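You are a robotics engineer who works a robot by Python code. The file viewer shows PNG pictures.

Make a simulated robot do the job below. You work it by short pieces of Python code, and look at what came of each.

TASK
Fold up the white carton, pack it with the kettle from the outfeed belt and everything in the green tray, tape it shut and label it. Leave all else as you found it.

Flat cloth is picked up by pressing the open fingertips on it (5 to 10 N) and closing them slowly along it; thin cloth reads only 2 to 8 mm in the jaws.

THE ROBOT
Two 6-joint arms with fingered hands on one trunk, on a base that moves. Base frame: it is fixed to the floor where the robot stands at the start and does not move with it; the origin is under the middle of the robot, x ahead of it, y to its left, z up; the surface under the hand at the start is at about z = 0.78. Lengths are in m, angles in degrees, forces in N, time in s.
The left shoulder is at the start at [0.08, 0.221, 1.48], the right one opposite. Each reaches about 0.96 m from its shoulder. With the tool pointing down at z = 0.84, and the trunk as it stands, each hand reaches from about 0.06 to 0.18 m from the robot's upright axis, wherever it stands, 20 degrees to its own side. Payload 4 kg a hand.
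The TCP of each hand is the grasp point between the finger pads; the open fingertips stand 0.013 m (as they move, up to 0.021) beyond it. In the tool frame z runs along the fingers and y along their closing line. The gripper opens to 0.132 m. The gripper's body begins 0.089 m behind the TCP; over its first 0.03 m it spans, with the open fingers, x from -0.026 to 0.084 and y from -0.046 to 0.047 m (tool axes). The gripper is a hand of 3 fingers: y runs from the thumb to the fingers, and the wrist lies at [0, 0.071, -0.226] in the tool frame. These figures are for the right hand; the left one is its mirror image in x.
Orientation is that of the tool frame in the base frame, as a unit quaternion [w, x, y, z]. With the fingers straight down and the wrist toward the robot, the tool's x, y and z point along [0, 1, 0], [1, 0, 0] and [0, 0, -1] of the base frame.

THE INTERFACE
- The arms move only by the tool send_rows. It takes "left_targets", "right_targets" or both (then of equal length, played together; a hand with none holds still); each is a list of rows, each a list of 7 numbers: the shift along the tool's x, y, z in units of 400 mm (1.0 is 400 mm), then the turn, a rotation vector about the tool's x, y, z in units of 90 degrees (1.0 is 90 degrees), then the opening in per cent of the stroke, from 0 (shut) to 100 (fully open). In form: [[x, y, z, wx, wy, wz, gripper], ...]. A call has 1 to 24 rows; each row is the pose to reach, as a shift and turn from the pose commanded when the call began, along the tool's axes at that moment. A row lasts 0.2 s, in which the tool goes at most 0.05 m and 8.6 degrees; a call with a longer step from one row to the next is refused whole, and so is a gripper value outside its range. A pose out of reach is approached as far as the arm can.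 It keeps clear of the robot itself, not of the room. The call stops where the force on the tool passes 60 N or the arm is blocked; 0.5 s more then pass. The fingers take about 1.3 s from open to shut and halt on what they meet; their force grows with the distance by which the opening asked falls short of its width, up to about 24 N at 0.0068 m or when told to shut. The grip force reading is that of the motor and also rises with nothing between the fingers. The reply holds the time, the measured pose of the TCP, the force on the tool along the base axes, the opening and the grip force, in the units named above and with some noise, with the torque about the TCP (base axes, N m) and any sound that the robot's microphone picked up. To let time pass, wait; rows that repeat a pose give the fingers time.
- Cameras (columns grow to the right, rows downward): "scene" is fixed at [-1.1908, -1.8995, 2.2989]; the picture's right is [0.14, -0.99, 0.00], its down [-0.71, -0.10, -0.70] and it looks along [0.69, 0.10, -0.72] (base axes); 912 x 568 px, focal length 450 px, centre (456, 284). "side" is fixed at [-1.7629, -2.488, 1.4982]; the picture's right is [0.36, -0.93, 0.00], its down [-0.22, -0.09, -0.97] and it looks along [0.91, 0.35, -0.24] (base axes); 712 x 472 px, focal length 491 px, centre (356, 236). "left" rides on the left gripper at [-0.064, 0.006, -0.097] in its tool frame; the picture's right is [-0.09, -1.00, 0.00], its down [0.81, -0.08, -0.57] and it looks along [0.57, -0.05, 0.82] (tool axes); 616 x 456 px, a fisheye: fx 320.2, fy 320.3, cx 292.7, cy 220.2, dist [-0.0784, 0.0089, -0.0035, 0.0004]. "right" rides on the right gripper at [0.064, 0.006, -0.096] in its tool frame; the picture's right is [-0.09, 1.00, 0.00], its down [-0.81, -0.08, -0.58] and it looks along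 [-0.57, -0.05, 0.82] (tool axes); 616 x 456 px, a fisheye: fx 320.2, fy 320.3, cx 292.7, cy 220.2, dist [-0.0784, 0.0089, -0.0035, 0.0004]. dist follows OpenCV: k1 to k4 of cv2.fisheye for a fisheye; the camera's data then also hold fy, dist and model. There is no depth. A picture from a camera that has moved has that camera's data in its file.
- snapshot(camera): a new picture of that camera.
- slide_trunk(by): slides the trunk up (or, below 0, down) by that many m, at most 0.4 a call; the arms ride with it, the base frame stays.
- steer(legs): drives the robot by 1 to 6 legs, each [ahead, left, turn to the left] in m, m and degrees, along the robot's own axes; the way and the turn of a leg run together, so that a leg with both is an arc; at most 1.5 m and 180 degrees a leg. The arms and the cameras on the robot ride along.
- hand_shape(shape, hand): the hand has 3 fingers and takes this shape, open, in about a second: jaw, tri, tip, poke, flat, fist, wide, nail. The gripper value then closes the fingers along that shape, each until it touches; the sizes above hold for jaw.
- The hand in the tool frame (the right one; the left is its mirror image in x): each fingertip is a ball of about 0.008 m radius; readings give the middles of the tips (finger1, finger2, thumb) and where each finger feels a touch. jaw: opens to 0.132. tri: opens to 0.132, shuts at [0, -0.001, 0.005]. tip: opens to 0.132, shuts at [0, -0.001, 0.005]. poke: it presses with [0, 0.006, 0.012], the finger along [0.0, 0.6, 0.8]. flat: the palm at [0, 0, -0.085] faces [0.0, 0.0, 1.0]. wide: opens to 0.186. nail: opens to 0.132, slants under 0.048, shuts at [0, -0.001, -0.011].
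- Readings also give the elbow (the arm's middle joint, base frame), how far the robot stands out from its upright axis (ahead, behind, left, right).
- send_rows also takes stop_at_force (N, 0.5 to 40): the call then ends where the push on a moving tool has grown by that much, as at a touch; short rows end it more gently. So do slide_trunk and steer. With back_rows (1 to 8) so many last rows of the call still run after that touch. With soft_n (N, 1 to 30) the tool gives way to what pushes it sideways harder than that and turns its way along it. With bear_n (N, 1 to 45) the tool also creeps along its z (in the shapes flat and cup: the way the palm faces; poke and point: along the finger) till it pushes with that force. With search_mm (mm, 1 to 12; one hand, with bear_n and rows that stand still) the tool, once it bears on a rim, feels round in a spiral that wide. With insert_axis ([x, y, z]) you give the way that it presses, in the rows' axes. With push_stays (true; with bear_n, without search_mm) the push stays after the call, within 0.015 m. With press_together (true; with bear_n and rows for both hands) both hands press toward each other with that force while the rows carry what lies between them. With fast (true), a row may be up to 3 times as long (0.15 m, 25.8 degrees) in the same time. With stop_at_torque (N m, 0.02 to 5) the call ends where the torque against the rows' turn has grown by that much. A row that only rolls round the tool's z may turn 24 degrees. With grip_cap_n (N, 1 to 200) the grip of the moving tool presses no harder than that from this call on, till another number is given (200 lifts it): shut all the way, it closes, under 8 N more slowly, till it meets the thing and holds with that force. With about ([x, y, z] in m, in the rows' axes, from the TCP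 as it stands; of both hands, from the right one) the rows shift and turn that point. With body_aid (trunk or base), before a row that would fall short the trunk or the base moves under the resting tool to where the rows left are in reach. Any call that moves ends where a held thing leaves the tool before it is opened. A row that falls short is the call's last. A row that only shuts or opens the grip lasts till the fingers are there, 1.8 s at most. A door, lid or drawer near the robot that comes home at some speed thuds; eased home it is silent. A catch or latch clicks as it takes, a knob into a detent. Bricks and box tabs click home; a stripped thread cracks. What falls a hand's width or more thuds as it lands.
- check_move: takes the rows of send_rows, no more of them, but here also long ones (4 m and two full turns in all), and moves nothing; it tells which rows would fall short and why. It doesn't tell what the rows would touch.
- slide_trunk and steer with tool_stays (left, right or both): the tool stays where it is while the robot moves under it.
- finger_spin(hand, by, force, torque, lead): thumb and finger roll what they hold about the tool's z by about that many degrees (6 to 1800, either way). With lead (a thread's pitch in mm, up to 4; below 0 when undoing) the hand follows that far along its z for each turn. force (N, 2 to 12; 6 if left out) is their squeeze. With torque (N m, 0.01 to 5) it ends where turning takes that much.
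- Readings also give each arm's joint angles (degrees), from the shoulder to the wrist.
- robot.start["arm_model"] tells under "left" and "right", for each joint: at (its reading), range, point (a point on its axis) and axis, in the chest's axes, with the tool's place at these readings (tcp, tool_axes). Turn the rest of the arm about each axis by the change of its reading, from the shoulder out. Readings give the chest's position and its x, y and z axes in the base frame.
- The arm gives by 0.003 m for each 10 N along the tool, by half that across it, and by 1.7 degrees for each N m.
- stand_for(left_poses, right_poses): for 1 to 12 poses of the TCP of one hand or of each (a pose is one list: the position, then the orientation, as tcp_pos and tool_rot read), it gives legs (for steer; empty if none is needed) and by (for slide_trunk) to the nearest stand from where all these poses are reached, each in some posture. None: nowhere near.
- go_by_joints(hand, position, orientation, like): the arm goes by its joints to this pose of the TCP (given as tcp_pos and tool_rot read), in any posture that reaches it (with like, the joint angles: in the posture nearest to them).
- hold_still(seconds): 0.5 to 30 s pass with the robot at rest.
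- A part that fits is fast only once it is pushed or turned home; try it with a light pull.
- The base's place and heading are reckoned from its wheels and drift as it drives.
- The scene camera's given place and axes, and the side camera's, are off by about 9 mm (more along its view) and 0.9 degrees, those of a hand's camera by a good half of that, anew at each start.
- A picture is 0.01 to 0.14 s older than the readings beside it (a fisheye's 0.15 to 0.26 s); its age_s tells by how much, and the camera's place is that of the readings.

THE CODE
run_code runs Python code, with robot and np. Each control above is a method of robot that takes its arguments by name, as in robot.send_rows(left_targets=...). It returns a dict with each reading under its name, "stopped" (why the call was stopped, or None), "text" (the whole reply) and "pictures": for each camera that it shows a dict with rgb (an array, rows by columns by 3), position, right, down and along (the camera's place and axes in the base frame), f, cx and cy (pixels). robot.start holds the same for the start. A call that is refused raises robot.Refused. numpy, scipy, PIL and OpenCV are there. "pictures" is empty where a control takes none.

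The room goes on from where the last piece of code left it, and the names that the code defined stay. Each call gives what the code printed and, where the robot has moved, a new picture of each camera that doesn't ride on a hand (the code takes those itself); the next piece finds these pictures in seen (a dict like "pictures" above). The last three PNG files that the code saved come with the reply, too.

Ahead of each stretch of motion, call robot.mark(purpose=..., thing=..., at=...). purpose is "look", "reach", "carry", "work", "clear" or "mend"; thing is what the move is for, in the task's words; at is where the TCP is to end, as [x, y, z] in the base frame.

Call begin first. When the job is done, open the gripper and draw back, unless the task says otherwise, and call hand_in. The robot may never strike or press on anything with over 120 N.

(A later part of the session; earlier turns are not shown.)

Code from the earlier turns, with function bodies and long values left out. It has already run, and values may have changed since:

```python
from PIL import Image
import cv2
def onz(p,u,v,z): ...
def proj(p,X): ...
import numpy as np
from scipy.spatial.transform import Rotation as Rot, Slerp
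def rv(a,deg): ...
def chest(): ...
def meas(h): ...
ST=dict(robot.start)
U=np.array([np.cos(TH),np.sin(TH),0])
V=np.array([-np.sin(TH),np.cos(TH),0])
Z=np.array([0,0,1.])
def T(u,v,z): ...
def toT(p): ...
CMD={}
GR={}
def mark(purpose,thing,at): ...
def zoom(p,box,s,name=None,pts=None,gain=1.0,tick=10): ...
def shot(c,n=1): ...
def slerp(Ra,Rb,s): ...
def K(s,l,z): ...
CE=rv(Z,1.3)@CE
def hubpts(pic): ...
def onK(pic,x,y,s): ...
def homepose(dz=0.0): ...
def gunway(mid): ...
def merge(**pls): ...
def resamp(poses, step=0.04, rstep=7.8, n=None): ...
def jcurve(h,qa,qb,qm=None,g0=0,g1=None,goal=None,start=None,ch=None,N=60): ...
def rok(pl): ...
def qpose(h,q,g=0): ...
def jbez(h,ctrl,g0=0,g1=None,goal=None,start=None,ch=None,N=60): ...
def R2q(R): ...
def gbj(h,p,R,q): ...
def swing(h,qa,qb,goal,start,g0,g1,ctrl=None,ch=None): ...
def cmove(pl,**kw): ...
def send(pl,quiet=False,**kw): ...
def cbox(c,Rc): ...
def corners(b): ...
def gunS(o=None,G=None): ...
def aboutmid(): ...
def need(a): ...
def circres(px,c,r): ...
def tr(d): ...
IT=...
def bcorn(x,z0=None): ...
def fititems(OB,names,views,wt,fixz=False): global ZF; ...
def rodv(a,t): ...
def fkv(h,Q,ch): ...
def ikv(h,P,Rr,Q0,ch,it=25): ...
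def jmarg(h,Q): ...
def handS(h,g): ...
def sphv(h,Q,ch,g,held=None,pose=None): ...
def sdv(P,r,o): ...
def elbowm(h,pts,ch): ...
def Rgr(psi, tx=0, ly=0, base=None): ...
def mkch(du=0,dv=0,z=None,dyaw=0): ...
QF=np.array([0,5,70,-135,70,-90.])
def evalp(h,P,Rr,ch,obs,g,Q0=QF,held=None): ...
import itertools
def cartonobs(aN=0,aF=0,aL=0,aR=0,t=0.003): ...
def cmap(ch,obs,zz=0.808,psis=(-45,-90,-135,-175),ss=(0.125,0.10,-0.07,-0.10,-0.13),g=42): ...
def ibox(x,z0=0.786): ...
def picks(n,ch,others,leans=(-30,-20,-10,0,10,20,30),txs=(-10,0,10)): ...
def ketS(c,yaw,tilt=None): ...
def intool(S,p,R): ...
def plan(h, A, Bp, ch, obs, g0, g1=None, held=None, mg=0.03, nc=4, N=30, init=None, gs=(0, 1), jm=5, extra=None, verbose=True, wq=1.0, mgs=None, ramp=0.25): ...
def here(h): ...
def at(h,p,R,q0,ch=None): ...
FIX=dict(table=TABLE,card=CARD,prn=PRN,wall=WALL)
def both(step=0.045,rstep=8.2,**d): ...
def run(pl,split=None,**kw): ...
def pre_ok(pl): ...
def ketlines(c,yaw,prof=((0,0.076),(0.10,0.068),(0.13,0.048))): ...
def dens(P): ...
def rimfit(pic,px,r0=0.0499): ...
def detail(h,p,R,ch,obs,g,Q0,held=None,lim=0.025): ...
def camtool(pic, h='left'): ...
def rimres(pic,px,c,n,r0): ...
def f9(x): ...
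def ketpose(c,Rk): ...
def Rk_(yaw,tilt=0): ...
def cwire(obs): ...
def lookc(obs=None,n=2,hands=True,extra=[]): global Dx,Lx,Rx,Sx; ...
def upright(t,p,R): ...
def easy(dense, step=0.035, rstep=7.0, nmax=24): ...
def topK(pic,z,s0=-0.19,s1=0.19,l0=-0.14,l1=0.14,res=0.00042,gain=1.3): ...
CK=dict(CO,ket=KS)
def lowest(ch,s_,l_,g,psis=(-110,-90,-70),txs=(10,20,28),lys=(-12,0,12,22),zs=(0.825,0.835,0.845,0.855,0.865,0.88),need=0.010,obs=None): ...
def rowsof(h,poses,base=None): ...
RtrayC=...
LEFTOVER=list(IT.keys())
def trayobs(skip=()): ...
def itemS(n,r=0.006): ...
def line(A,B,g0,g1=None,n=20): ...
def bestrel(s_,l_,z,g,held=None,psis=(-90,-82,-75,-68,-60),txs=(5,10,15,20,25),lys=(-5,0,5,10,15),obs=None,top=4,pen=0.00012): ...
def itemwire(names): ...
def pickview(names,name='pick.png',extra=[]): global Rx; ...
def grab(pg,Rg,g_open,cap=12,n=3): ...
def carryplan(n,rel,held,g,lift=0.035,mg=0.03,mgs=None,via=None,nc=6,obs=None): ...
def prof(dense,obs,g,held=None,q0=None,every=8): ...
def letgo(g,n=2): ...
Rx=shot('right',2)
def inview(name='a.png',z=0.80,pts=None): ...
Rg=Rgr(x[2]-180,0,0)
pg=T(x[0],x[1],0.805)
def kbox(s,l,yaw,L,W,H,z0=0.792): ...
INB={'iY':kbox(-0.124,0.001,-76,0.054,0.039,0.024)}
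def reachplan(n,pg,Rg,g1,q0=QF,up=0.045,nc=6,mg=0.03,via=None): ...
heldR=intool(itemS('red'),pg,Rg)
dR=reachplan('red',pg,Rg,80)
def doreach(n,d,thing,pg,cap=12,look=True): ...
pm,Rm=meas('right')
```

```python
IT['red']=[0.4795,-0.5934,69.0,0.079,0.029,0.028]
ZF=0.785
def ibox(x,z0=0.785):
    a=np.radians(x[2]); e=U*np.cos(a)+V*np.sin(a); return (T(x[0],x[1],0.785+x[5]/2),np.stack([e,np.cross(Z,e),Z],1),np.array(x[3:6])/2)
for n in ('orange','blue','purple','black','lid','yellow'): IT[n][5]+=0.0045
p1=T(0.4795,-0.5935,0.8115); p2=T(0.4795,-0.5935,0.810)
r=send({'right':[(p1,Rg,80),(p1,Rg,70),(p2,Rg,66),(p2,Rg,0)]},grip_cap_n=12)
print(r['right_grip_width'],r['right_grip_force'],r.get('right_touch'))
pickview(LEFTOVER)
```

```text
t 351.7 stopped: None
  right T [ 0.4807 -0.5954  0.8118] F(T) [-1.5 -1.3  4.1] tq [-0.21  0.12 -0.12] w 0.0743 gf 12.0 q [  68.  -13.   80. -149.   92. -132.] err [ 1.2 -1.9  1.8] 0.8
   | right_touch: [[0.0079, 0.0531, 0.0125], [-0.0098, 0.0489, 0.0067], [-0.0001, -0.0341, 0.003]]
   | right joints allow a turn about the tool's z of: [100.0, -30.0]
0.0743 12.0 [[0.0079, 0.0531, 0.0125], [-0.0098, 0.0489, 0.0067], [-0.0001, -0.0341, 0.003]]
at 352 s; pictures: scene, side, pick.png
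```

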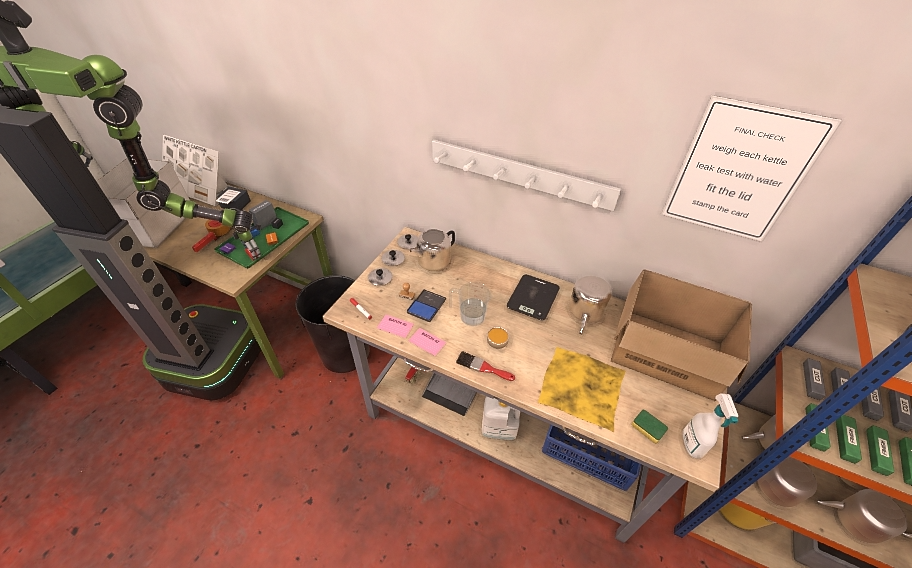

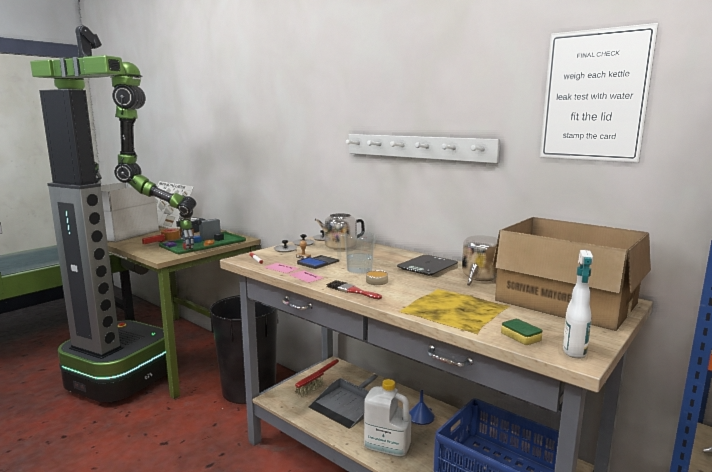

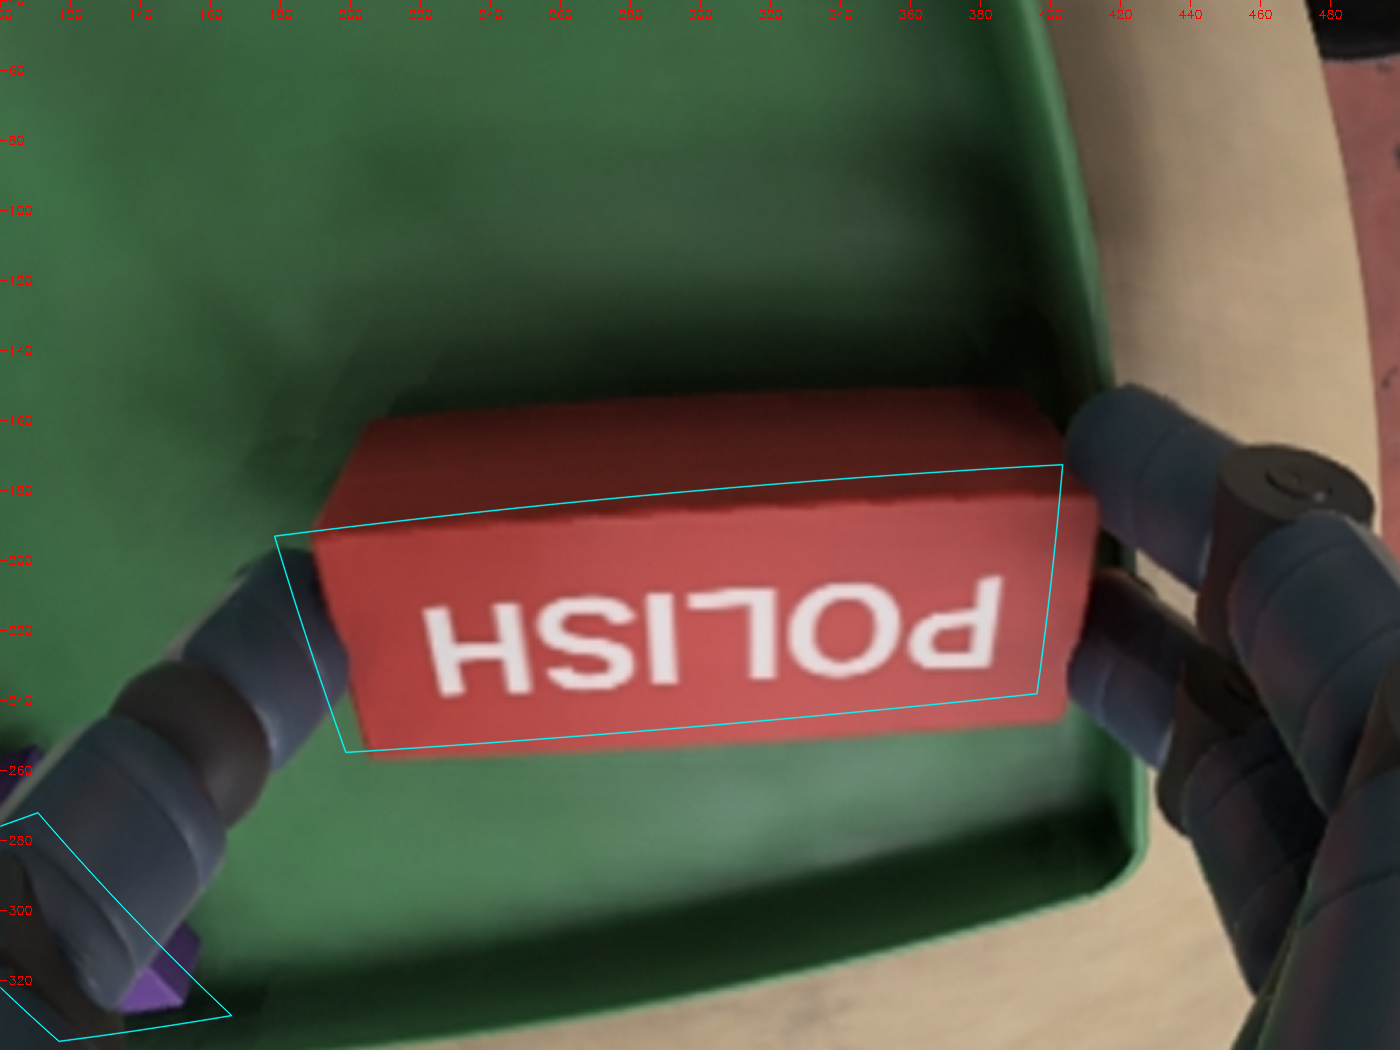

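```python
print(ST['right_fingertips'])
LEFTOVER.remove('red')
p,R=CMD['right']
mark('carry','red polish box into the carton',K(-0.082,0.012,0.84))
r=send({'right':[(p+Z*0.006,R,0),(p+Z*0.016,R,0),(p+Z*0.03,R,0)]})
print(r['right_fingertips'])
Rx=shot('right',2); zoom(Rx,(0,0,616,456),2.2,'a.png',pts=itemwire(LEFTOVER),tick=20)
```

```text
[[0.012, 0.0519, 0.0047], [-0.0126, 0.0513, 0.0052], [-0.0001, -0.0398, 0.004]]
t 352.8 stopped: None
  right T [ 0.4809 -0.5948  0.8404] F(T) [-0.   0.1 -0.3] tq [ 0.01  0.01 -0.04] w 0.0709 gf 11.9 q [  68.  -15.   87. -149.   97. -130.] err [ 1.4 -1.3  0.4] 0.3
   | right_touch: [[0.0081, 0.046, 0.0044], [-0.0114, 0.0464, 0.005], [-0.0004, -0.0329, 0.0036]]
   | right joints allow a turn about the tool's z of: [90.0, -30.0]
[[0.0125, 0.0463, 0.0043], [-0.0126, 0.0513, 0.0052], [-0.0001, -0.0398, 0.004]]
at 353 s; pictures: scene, side, a.png
```

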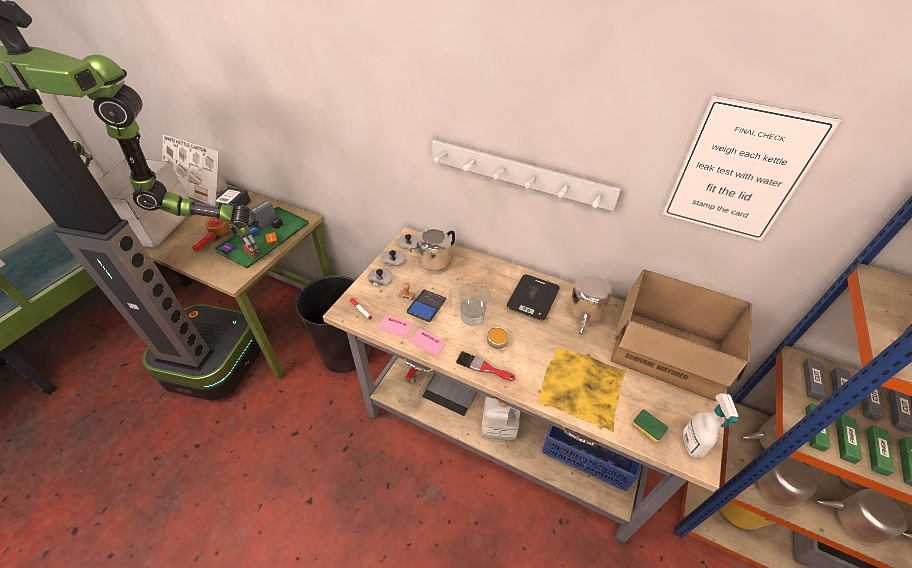

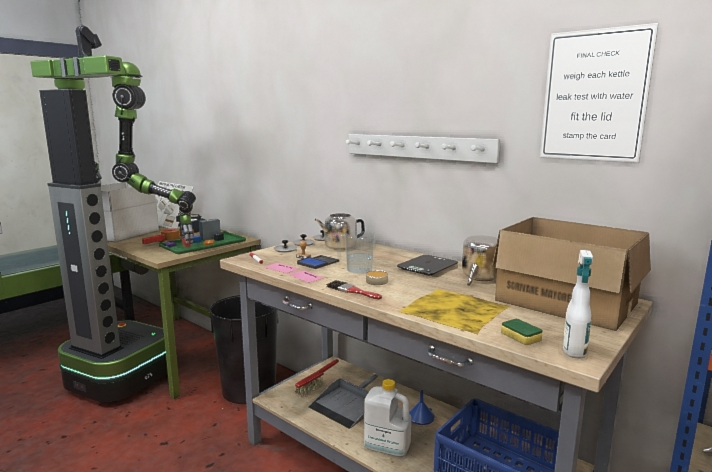

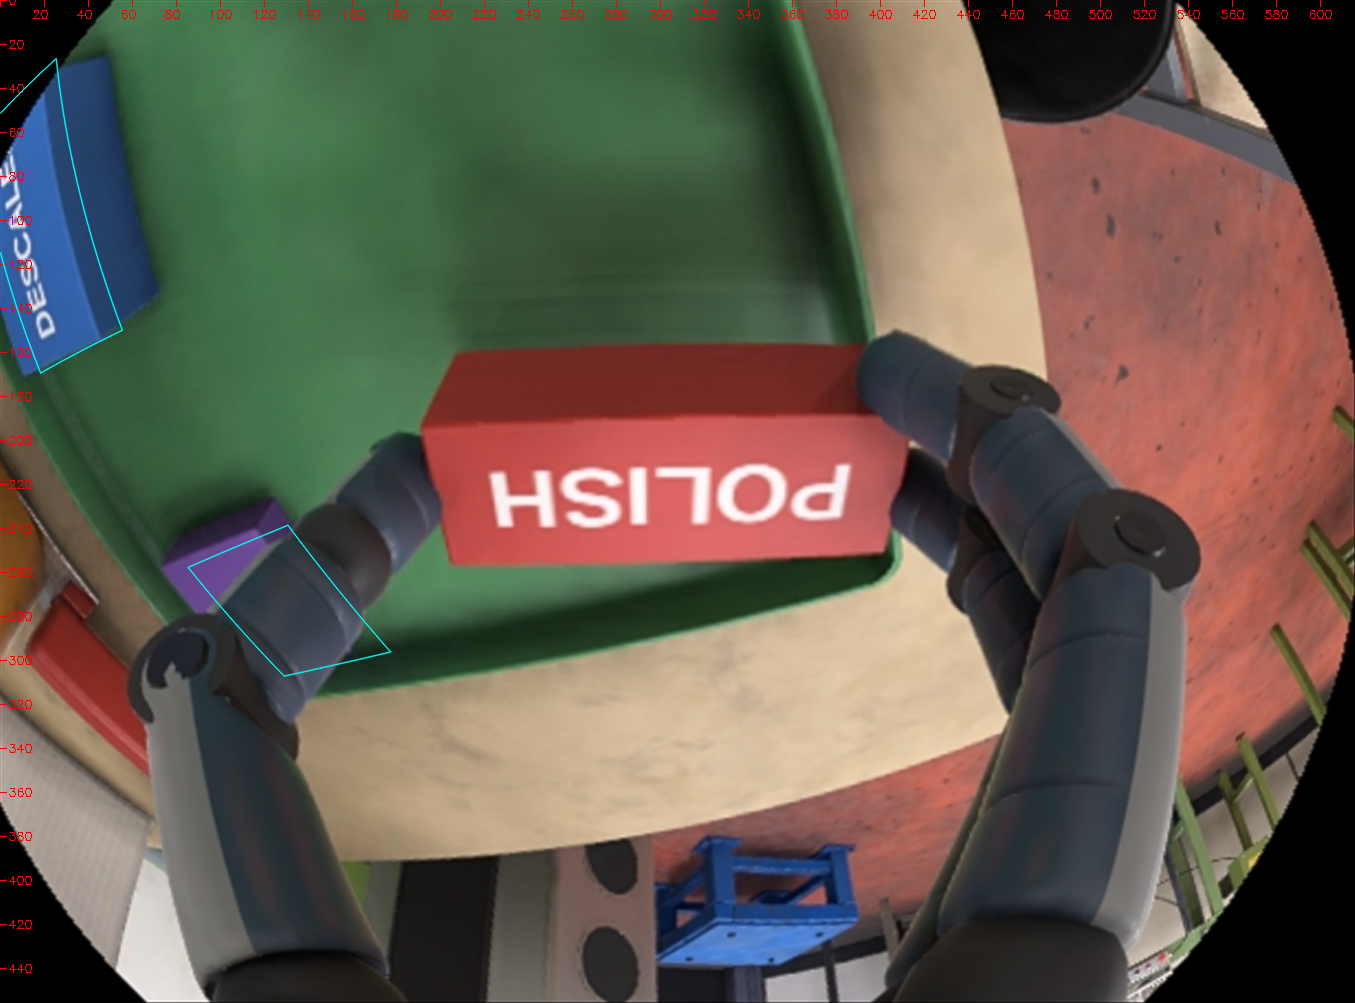

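```python
def toolbox(c,hh,r=0.006):
    P=[np.array(c)+(np.array(hh)-r*0.7)*[i,j,k] for i in (-1,0,1) for j in (-1,0,1) for k in (-1,1)]; return np.array(P),np.full(len(P),r)
held=toolbox([-0.004,0.006,0.012],[0.016,0.04,0.014])
print(bestrel(-0.078,0.014,0.838,72,held=held,top=3,obs=dict(CK,**INB)))
rel=at('right',K(-0.078,0.014,0.838),Rgr(-72,15,3,CE),[-70,27,36,-148,54,-48])
print(detail('right',rel[0],rel[1],chest(),dict(CK,**INB),72,rel[2],held=held))
dC=carryplan('red',rel,held,62,lift=0.01,mgs={k:0.025 for k in CK})
prof(dC,dict(CK,**INB),62,held,every=12)
```

```text
[((-75, 15, 0), 0.006, [-70.0, 23.0, 42.0, -159.0, 47.0, -50.0]), ((-68, 15, 0), 0.003, [-70.0, 23.0, 41.0, -157.0, 49.0, -58.0]), ((-82, 15, 5), 0.002, [-69.0, 26.0, 37.0, -157.0, 46.0, -44.0])]
({'cL': (0.017, 4), 'fR': (0.014, 34), 'ket': (0.009, 11), 'iY': (0.004, 45)}, [-69.0, 26.0, 38.0, -155.0, 49.0, -54.0], 0.0)
  !! ik right [0.] [[ -15.  -36.  150. -150.   97.  -56.]]
 plan right rows 22 len 0.99 jm [37. 50.  5.  7. 11. 43.] elb 0.004 {'blue': 0.046, 'cN': 0.025, 'cL': 0.029, 'fN': 0.029, 'fL': 0.029, 'fR': 0.023} cost 0.18
0 K [-0.136 -0.615  0.84 ] [  68.  -15.   87. -149.   97. -130.] {}
12 K [-0.121 -0.599  0.859] [  61.  -15.   90. -148.  100. -121.] {}
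24 K [-0.08  -0.541  0.893] [  41.  -15.   95. -145.  102.  -99.] {}
36 K [-0.051 -0.468  0.936] [  21.  -15.  101. -143.  102.  -78.] {}
48 K [-0.037 -0.381  0.99 ] [  -1.  -13.  109. -142.  103.  -58.] {}
60 K [-0.032 -0.286  1.054] [ -21.   -9.  116. -144.  103.  -39.] {}
72 K [-0.038 -0.188  1.118] [ -39.   -1.  120. -147.  103.  -25.] {}
84 K [-0.055 -0.1    1.144] [ -52.    6.  117. -151.  101.  -20.] {}
96 K [-0.071 -0.034  1.105] [ -61.   11.  104. -155.   94.  -26.] {}
108 K [-0.093 -0.003  1.019] [ -67.   13.   87. -157.   83.  -34.] {}
120 K [-0.104  0.004  0.906] [ -70.   17.   63. -156.   66.  -44.] {}
128 K [-0.078  0.014  0.838] [ -69.   26.   38. -155.   49.  -54.] {'cL': (0.018, 4), 'fR': (0.014, 34), 'ket': (0.008, 11), 'iY': (0.004, 45)}
at 353 s; pictures: none, as the robot has not moved
```

```python
def docarry(d,step=0.042,tail=8):
    # flowing path; slower over the last few cm
    L=np.r_[0,np.cumsum([np.linalg.norm(b[0]-a[0]) for a,b in zip(d[:-1],d[1:])])]
    c=[max(np.linalg.norm(b[0]-a[0])/(step*min(1,0.3+(L[-1]-l)/0.14,0.4+l/0.07)),np.degrees(Rot.from_matrix(a[1].T@b[1]).magnitude())/8.0,1e-6) for a,b,l in zip(d[:-1],d[1:],(L[1:]+L[:-1])/2)]
    C=np.r_[0,np.cumsum(c)]; n=int(np.ceil(C[-1])); out=[]
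    for x in np.linspace(0,C[-1],n+1)[1:]:
        i=min(np.searchsorted(C,x,side='right')-1,len(c)-1); f=(x-C[i])/c[i]; a,b=d[i],d[i+1]
        out.append((a[0]+(b[0]-a[0])*f,slerp(a[1],b[1],f),a[2]+(b[2]-a[2])*f))
    return out
def gorows(rows,**kw):
    pl={'right':rows}
    if not pre_ok(pl): return None
    n=len(rows); split=None
    if n>24:
        zs=[p[2] for p,_,_ in rows]; k=int(np.argmax(zs)); k=min(max(k,n-24),24); split=[k]
    return run(pl,split=split,**kw)
rows=docarry(dC); print(len(rows))
r=gorows(rows)
Rx=shot('right',2); inview(z=0.82)
```

```text
26
t 359.0 stopped: None
  right T [0.3892 0.0299 0.8366] F(T) [0.  0.2 0.5] tq [ 0.03 -0.02  0.01] w 0.0706 gf 11.8 q [ -69.   24.   40. -156.   50.  -54.] err [ 0.7 -1.6 -1.4] 0.6
   | right_touch: [[0.0074, 0.0462, 0.0043], [-0.0099, 0.0459, 0.0052], [-0.0011, -0.034, 0.0037]]
   | right joints allow a turn about the tool's z of: [10.0, -20.0]
at 359 s; pictures: scene, side, a.png
```

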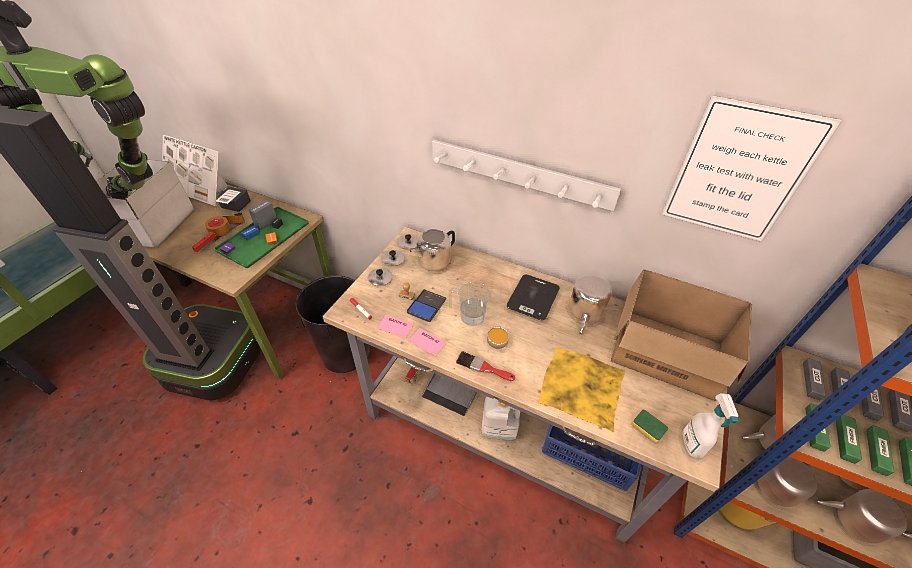

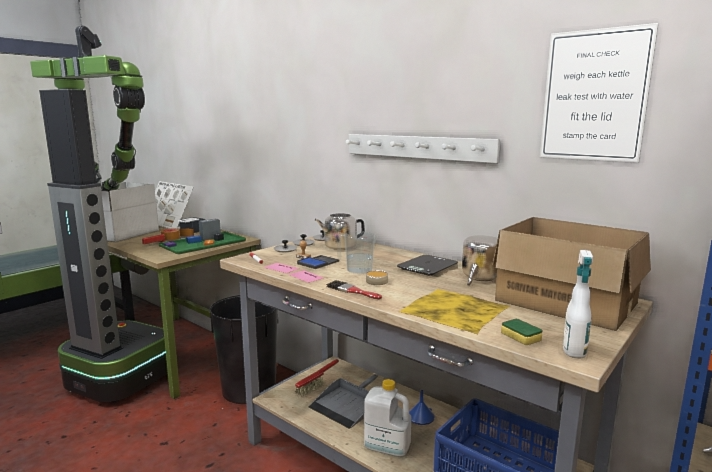

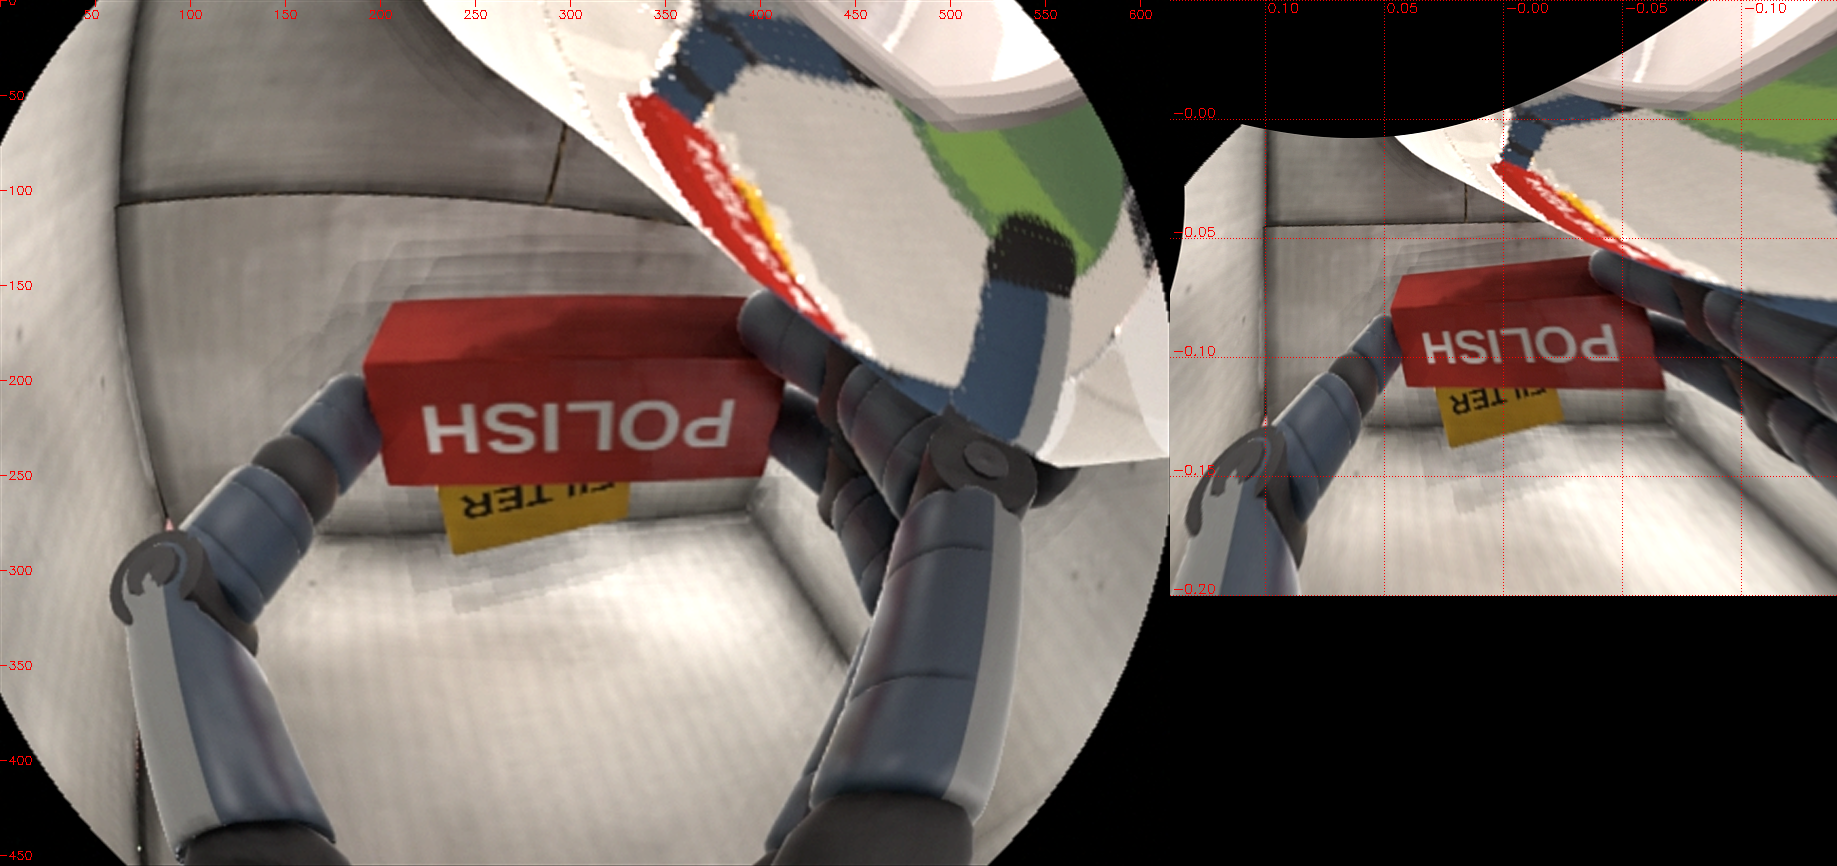

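```python
r=letgo(72,1)
Rx=shot('right',2); inview(z=0.82)
Sx=shot('scene',4); 
zoom(Sx,(200,190,330,280),10,'b.png',pts=itemwire(LEFTOVER))
```

```text
t 360.1 stopped: None
  right T [0.3893 0.0297 0.8369] F(T) [ 0.3 -0.2 -1.3] tq [-0.04 -0.02 -0.02] w 0.095 gf 0.1 q [ -69.   24.   41. -156.   50.  -54.] err [ 0.8 -1.7 -1.1] 0.4
   | left_mean force: [0.0, 0.0, 0.13]
   | right_mean force: [0.17, 0.06, -0.37]
   | right joints allow a turn about the tool's z of: [10.0, -20.0]
heard None
at 360 s; pictures: scene, side, a.png, b.png
```

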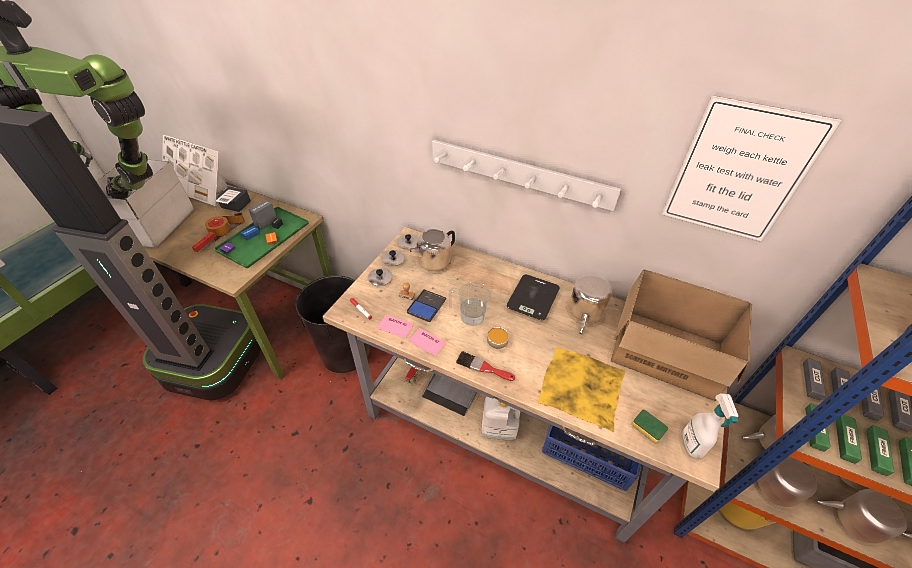

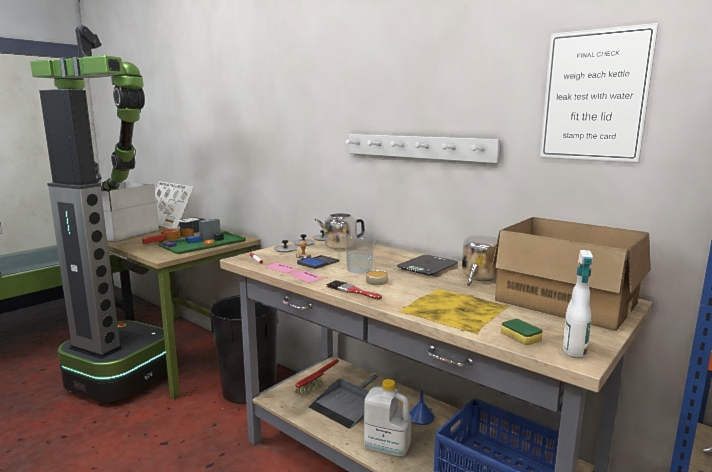

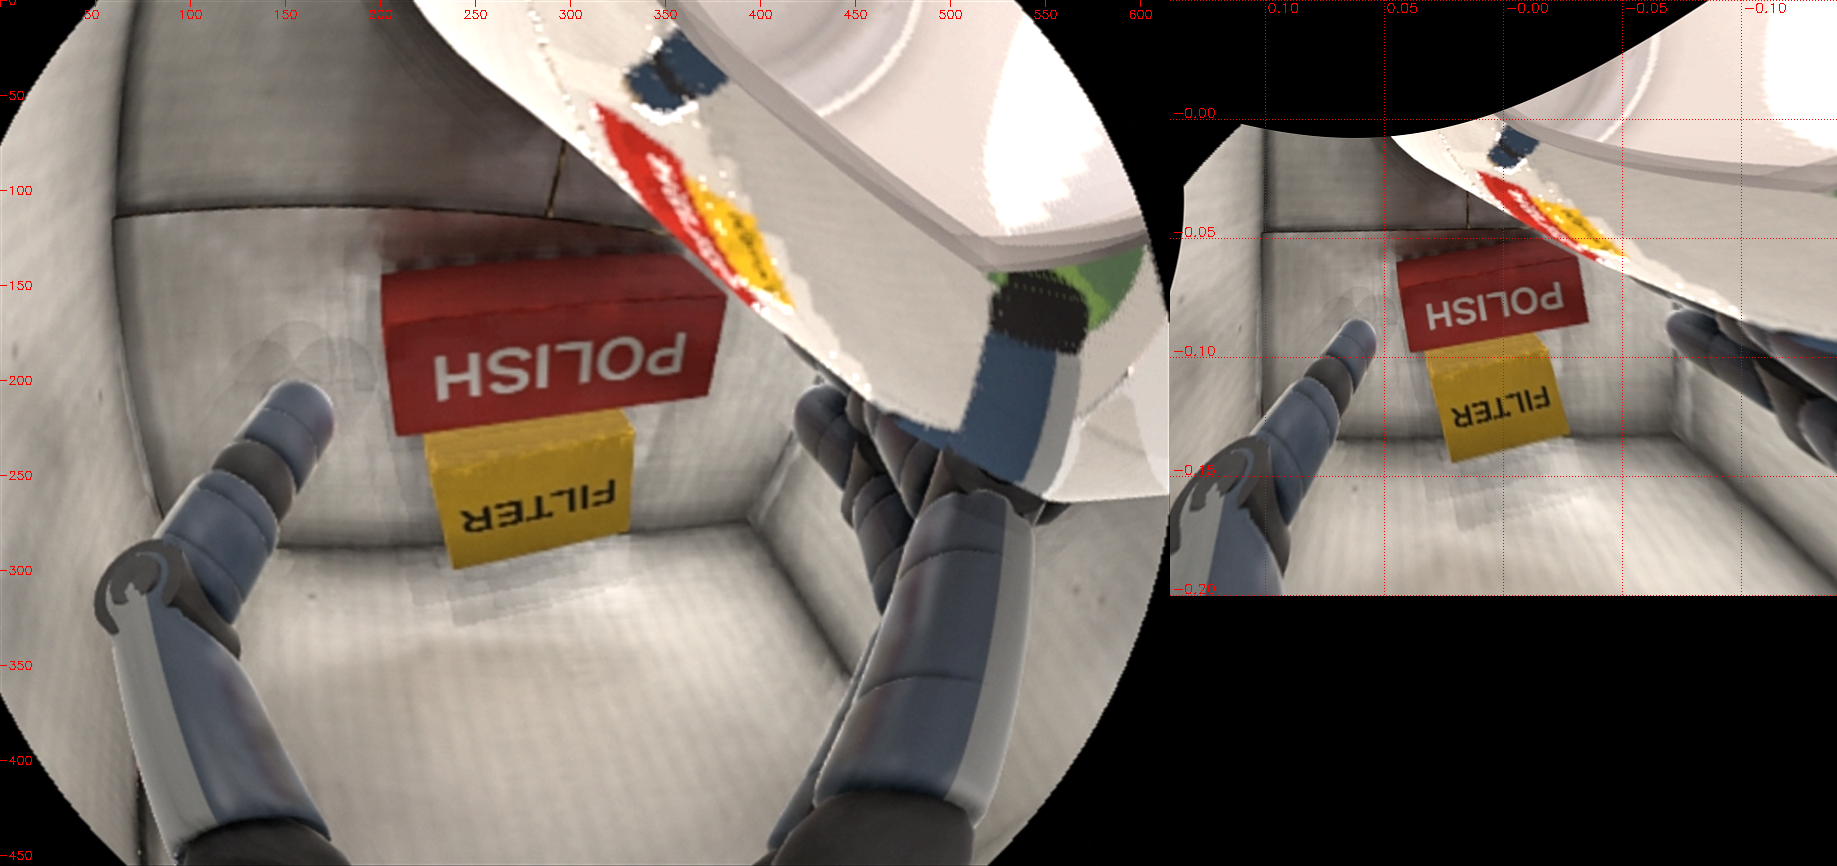

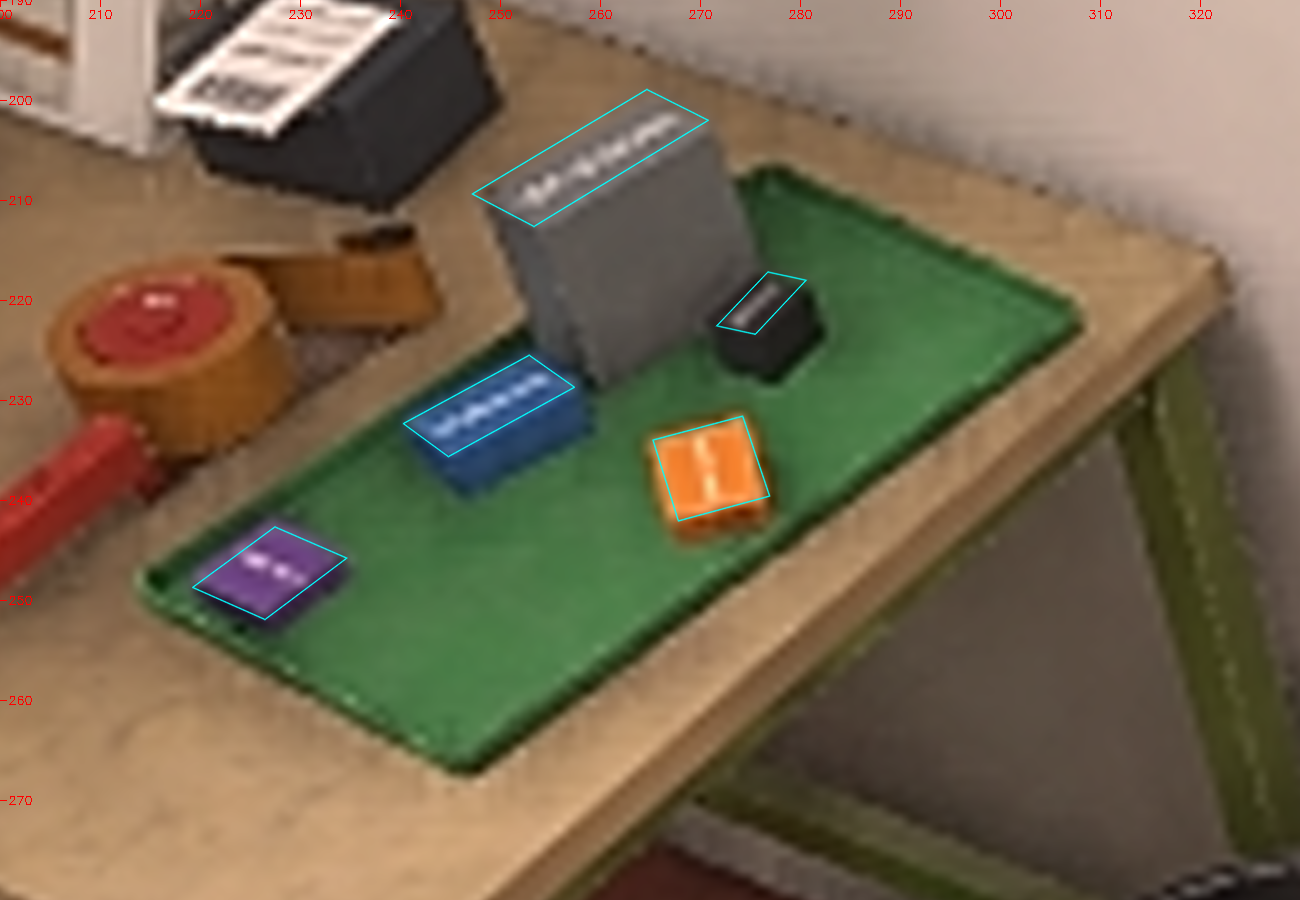

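```python
INB['iR']=kbox(-0.079,0.004,-81,0.079,0.029,0.028); INB['iY']=kbox(-0.123,0.001,-76,0.054,0.039,0.028)
TC=np.array([onz(Sx,*uv,0.797) for uv in [(213.3,247.6),(247,265.7),(308.3,221),(277,206.3)]]); print(np.round([toT(p) for p in TC],4), [np.linalg.norm(TC[i]-TC[i-1]).round(3) for i in range(4)])
def setrim(c,yaw,L,W):
    global RIM,TRY
    TRY=[c[0],c[1],yaw,L,W]; e=U*np.cos(np.radians(yaw))+V*np.sin(np.radians(yaw)); n=np.cross(Z,e); B=np.stack([e,n,Z],1); o=T(c[0],c[1],0.789)
    RIM={'r%d'%i:(o+d,B,np.array(h)) for i,(d,h) in enumerate([(e*(L/2-0.002),[0.002,W/2,0.009]),(-e*(L/2-0.002),[0.002,W/2,0.009]),(n*(W/2-0.002),[L/2,0.002,0.009]),(-n*(W/2-0.002),[L/2,0.002,0.009])])}
def rimwire():
    t_,_=bcorn(TRY+[0.012]); return [np.vstack([t_,t_[:1]])]
tc=np.array([toT(p) for p in TC]); e_=(tc[3]+tc[2]-tc[0]-tc[1])[:2]/2; n_=(tc[0]+tc[3]-tc[1]-tc[2])[:2]/2
setrim(tc.mean(0),np.degrees(np.arctan2(e_[1],e_[0])),np.linalg.norm(e_),np.linalg.norm(n_)); print(TRY)
def trayobs(skip=()):
    return dict({m:ibox(IT[m]) for m in LEFTOVER if m not in skip},gun=gunS(),**RIM)
IT['purple'][1]+=0.008; IT['purple'][0]+=0.003; IT['blue'][1]+=0.005; IT['orange'][1]+=0.004; IT['black'][4]=0.031; IT['black'][1]+=0.003
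x=IT['orange']
for psi,w in ((x[2]-180,x[3]),(x[2]-90,x[4])):
    print(round(psi),detail('right',T(x[0],x[1],0.802),Rgr(psi,0,0),chest(),dict(trayobs(['orange']),**FIX),(w+0.02)/0.132*100,QF))
zoom(Sx,(200,190,330,280),10,'b.png',pts=itemwire(LEFTOVER)+rimwire())
```

```text
[[ 0.4367 -0.396   0.797 ]
 [ 0.3999 -0.6375  0.797 ]
 [ 0.8049 -0.6989  0.797 ]
 [ 0.8439 -0.4639  0.797 ]] [np.float64(0.413), np.float64(0.244), np.float64(0.41), np.float64(0.238)]
[np.float64(0.6213420886185818), np.float64(-0.5490627428727348), np.float64(-9.04950525656271), np.float64(0.4111987076095543), np.float64(0.2413000146154973)]
-131 ({'r3': (-0.003, 7), 'table': (0.009, 0)}, [51.0, -0.0, 65.0, -137.0, 71.0, -107.0], 0.0)
-41 ({'r3': (0.017, 15), 'table': (0.009, 0)}, [41.0, 14.0, 47.0, -173.0, 100.0, -171.0], 0.0)
at 360 s; pictures: b.png
```

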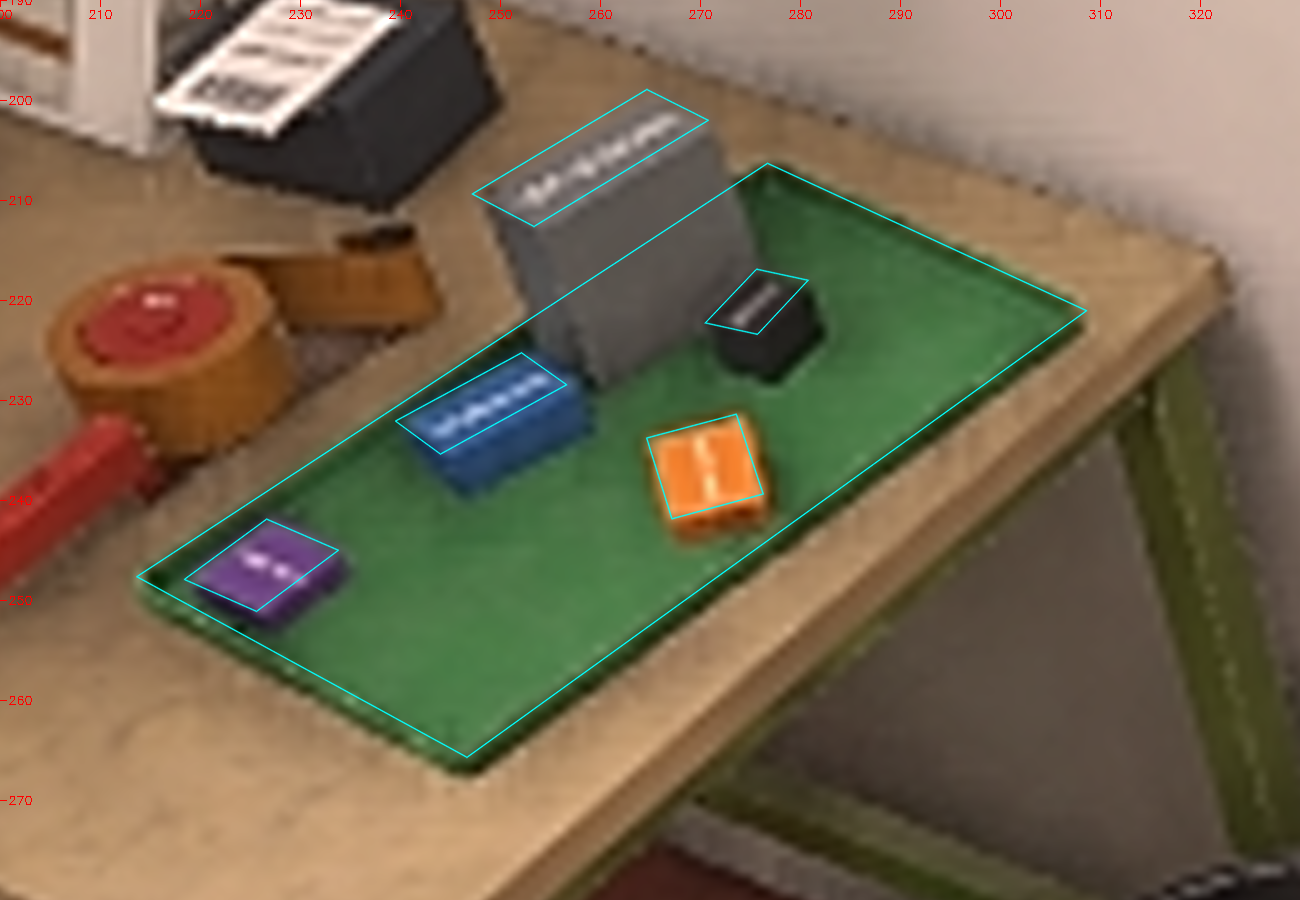

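```python
def topT(pic,z,u0=0.37,u1=0.87,v0=-0.73,v1=-0.37,res=0.0004,gain=1.3,wires=()):
    us=np.arange(u1,u0,-res); vs=np.arange(v1,v0,-res); P=T(0,0,z)+us[:,None,None]*U+vs[None,:,None]*V
    q=proj(pic,P).astype(np.float32); im=cv2.remap(np.clip(pic['rgb']*gain,0,255).astype(np.uint8),q[...,0],q[...,1],cv2.INTER_CUBIC)
    for s in np.arange(-1,1.001,0.05):
        i=int((u1-s)/res)
        if 0<=i<im.shape[0]: im[i,::3]=(255,0,0); cv2.putText(im,'%.2f'%s,(2,i-2),0,0.45,(255,0,0),1)
        j=int((v1-s)/res)
        if 0<=j<im.shape[1]: im[::3,j]=(255,0,0); cv2.putText(im,'%.2f'%s,(j+2,12),0,0.45,(255,0,0),1)
    for w in wires:
        t_=np.array([toT(p) for p in w]); cv2.polylines(im,[np.round(np.c_[(v1-t_[:,1])/res,(u1-t_[:,0])/res]*16).astype(np.int32)],False,(0,255,255),1,cv2.LINE_AA,4)
    return im
Image.fromarray(topT(RtrayC,0.80)).save('a.png')
for n,psis in (('orange',(-41,-221,-131)),('purple',(-95,-185,-5)),('blue',(-107,-197)),('black',(-174,-84))):
    x=IT[n]
    for psi in psis:
        w=x[3] if abs(((psi-x[2])+90)%180-90)<45 else x[4]
        C=list(itertools.product((-10,0,10),(-20,-10,0,10,20))); Rr=np.array([Rgr(psi,a,b) for a,b in C])
        d,Q=evalp('right',np.tile(T(x[0],x[1],0.785+x[5]-0.002),(len(C),1)),Rr,chest(),trayobs([n]),(w+0.018)/0.132*100)
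        print(n,psi,[(c,round(float(dd),3)) for c,dd in zip(C,d) if dd>-0.5 and c[0]==0],Q[7].round())
```

```text
orange -41 [] [  41.   13.   48. -173.  101. -171.]
orange -221 [((0, 20), 0.025)] [  36.  -10.   75. -202.   28.   31.]
orange -131 [((0, -20), -0.001), ((0, -10), -0.002), ((0, 0), -0.002), ((0, 10), -0.002), ((0, 20), -0.001)] [  51.   -1.   66. -137.   71. -106.]
purple -95 [((0, 20), -0.002)] [  40.  -24.   85. -144.   82. -126.]
purple -185 [] [  12.  -35.   90. -189.   16.   12.]
purple -5 [] [  14.  -17.   80. -179.  104. -179.]
blue -107 [((0, -10), 0.012), ((0, 0), 0.001), ((0, 10), -0.01), ((0, 20), -0.012)] [  33.   -9.   77. -139.   76. -108.]
blue -197 [] [  15.  -19.   85. -197.   28.   25.]
black -174 [((0, 0), 0.022), ((0, 10), 0.023), ((0, 20), 0.022)] [  31.    2.   66. -150.   35.  -46.]
black -84 [((0, -20), -0.018), ((0, -10), -0.02), ((0, 0), -0.022)] [  35.   21.   40. -146.   85. -131.]
at 360 s; pictures: a.png
```

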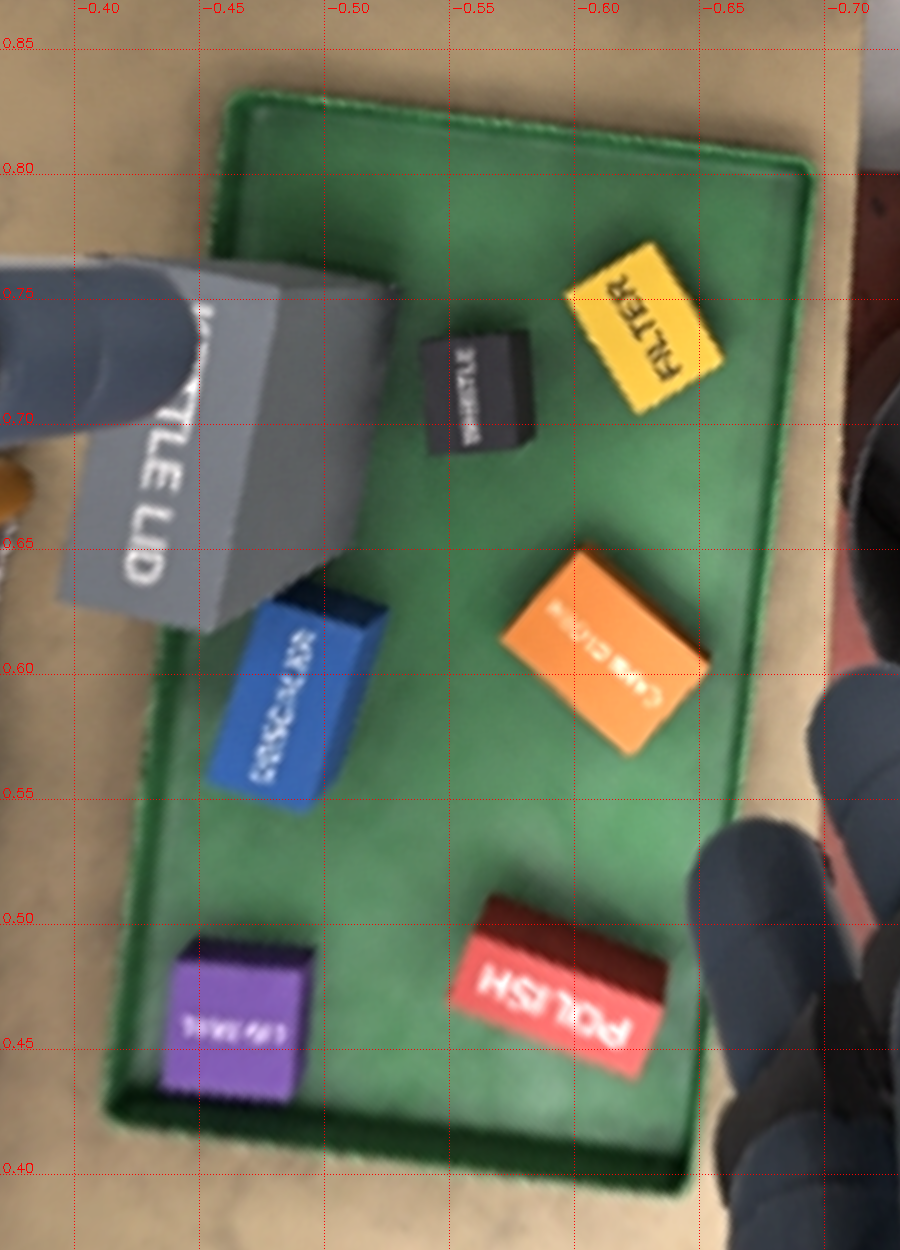

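```python
def reach2(pre,Rg,g1,q0=QF,nc=6,mg=0.03,gs=(0.5,0.85),first=None):
    ch=chest(); A0=here('right'); G1=at('right',pre,Rg,q0)
    A=A0 if first is None else at('right',first[0],first[1],A0[2])
    O=dict(trayobs(),**FIX,**CK)
    via=[at('right',A[0]*[1,1,0]+Z*1.13,A[1],A[2])[2],np.array([-15,-8,120,-148,100,-50.])]
    d=plan('right',A,G1,ch,O,GR['right'],g1,mg=mg,nc=nc,N=44,init=via,mgs={k:0.025 for k in CK},ramp=0.15,gs=gs)
    return d if first is None else line(A0,A,GR['right'],GR['right'],8)[:-1]+d
x=IT['orange']; Rg=Rgr(-131,0,0); pg=T(x[0],x[1],0.805)
dR=reach2(pg+Z*0.04,Rg,66)
prof(dR,dict(CK,**INB,**trayobs()),70,every=10)
```

```text
plan right rows 24 len 1.02 jm [38. 49.  6.  7.  5. 71.] elb 0.011 {'cN': 0.033, 'cL': 0.039, 'cR': 0.048, 'fN': 0.035, 'fL': 0.032, 'fR': 0.025} cost 0.29
0 K [-0.078  0.014  0.838] [ -69.   25.   39. -155.   49.  -54.] {'cL': (0.017, 4), 'fR': (0.013, 34), 'ket': (0.009, 11), 'iR': (0.013, 0)}
10 K [-0.102  0.005  0.94 ] [ -65.   16.   69. -145.   75.  -53.] {}
20 K [-0.062 -0.005  1.014] [ -58.   18.   77. -144.   86.  -41.] {}
30 K [-0.032 -0.013  1.063] [ -55.   21.   82. -146.   93.  -35.] {}
40 K [-0.027 -0.03   1.095] [ -56.   20.   90. -147.  101.  -40.] {}
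50 K [-0.02  -0.073  1.115] [ -53.   14.  102. -146.  107.  -48.] {}
60 K [-0.007 -0.147  1.123] [ -44.    6.  115. -143.  110.  -53.] {}
70 K [-0.002 -0.227  1.112] [ -32.   -4.  123. -142.  109.  -57.] {}
80 K [-0.003 -0.304  1.061] [ -22.  -11.  122. -147.  105.  -62.] {}
90 K [-0.012 -0.393  0.991] [ -10.  -15.  114. -155.   99.  -68.] {}
100 K [-0.032 -0.488  0.938] [  11.  -17.  107. -157.   94.  -79.] {}
110 K [-0.043 -0.577  0.902] [  37.  -15.   98. -151.   89.  -91.] {}
120 K [-0.01  -0.66   0.845] [  51.   -4.   77. -139.   77. -101.] {}
120 K [-0.01  -0.66   0.845] [  51.   -4.   77. -139.   77. -101.] {}
at 360 s; pictures: none, as the robot has not moved
```

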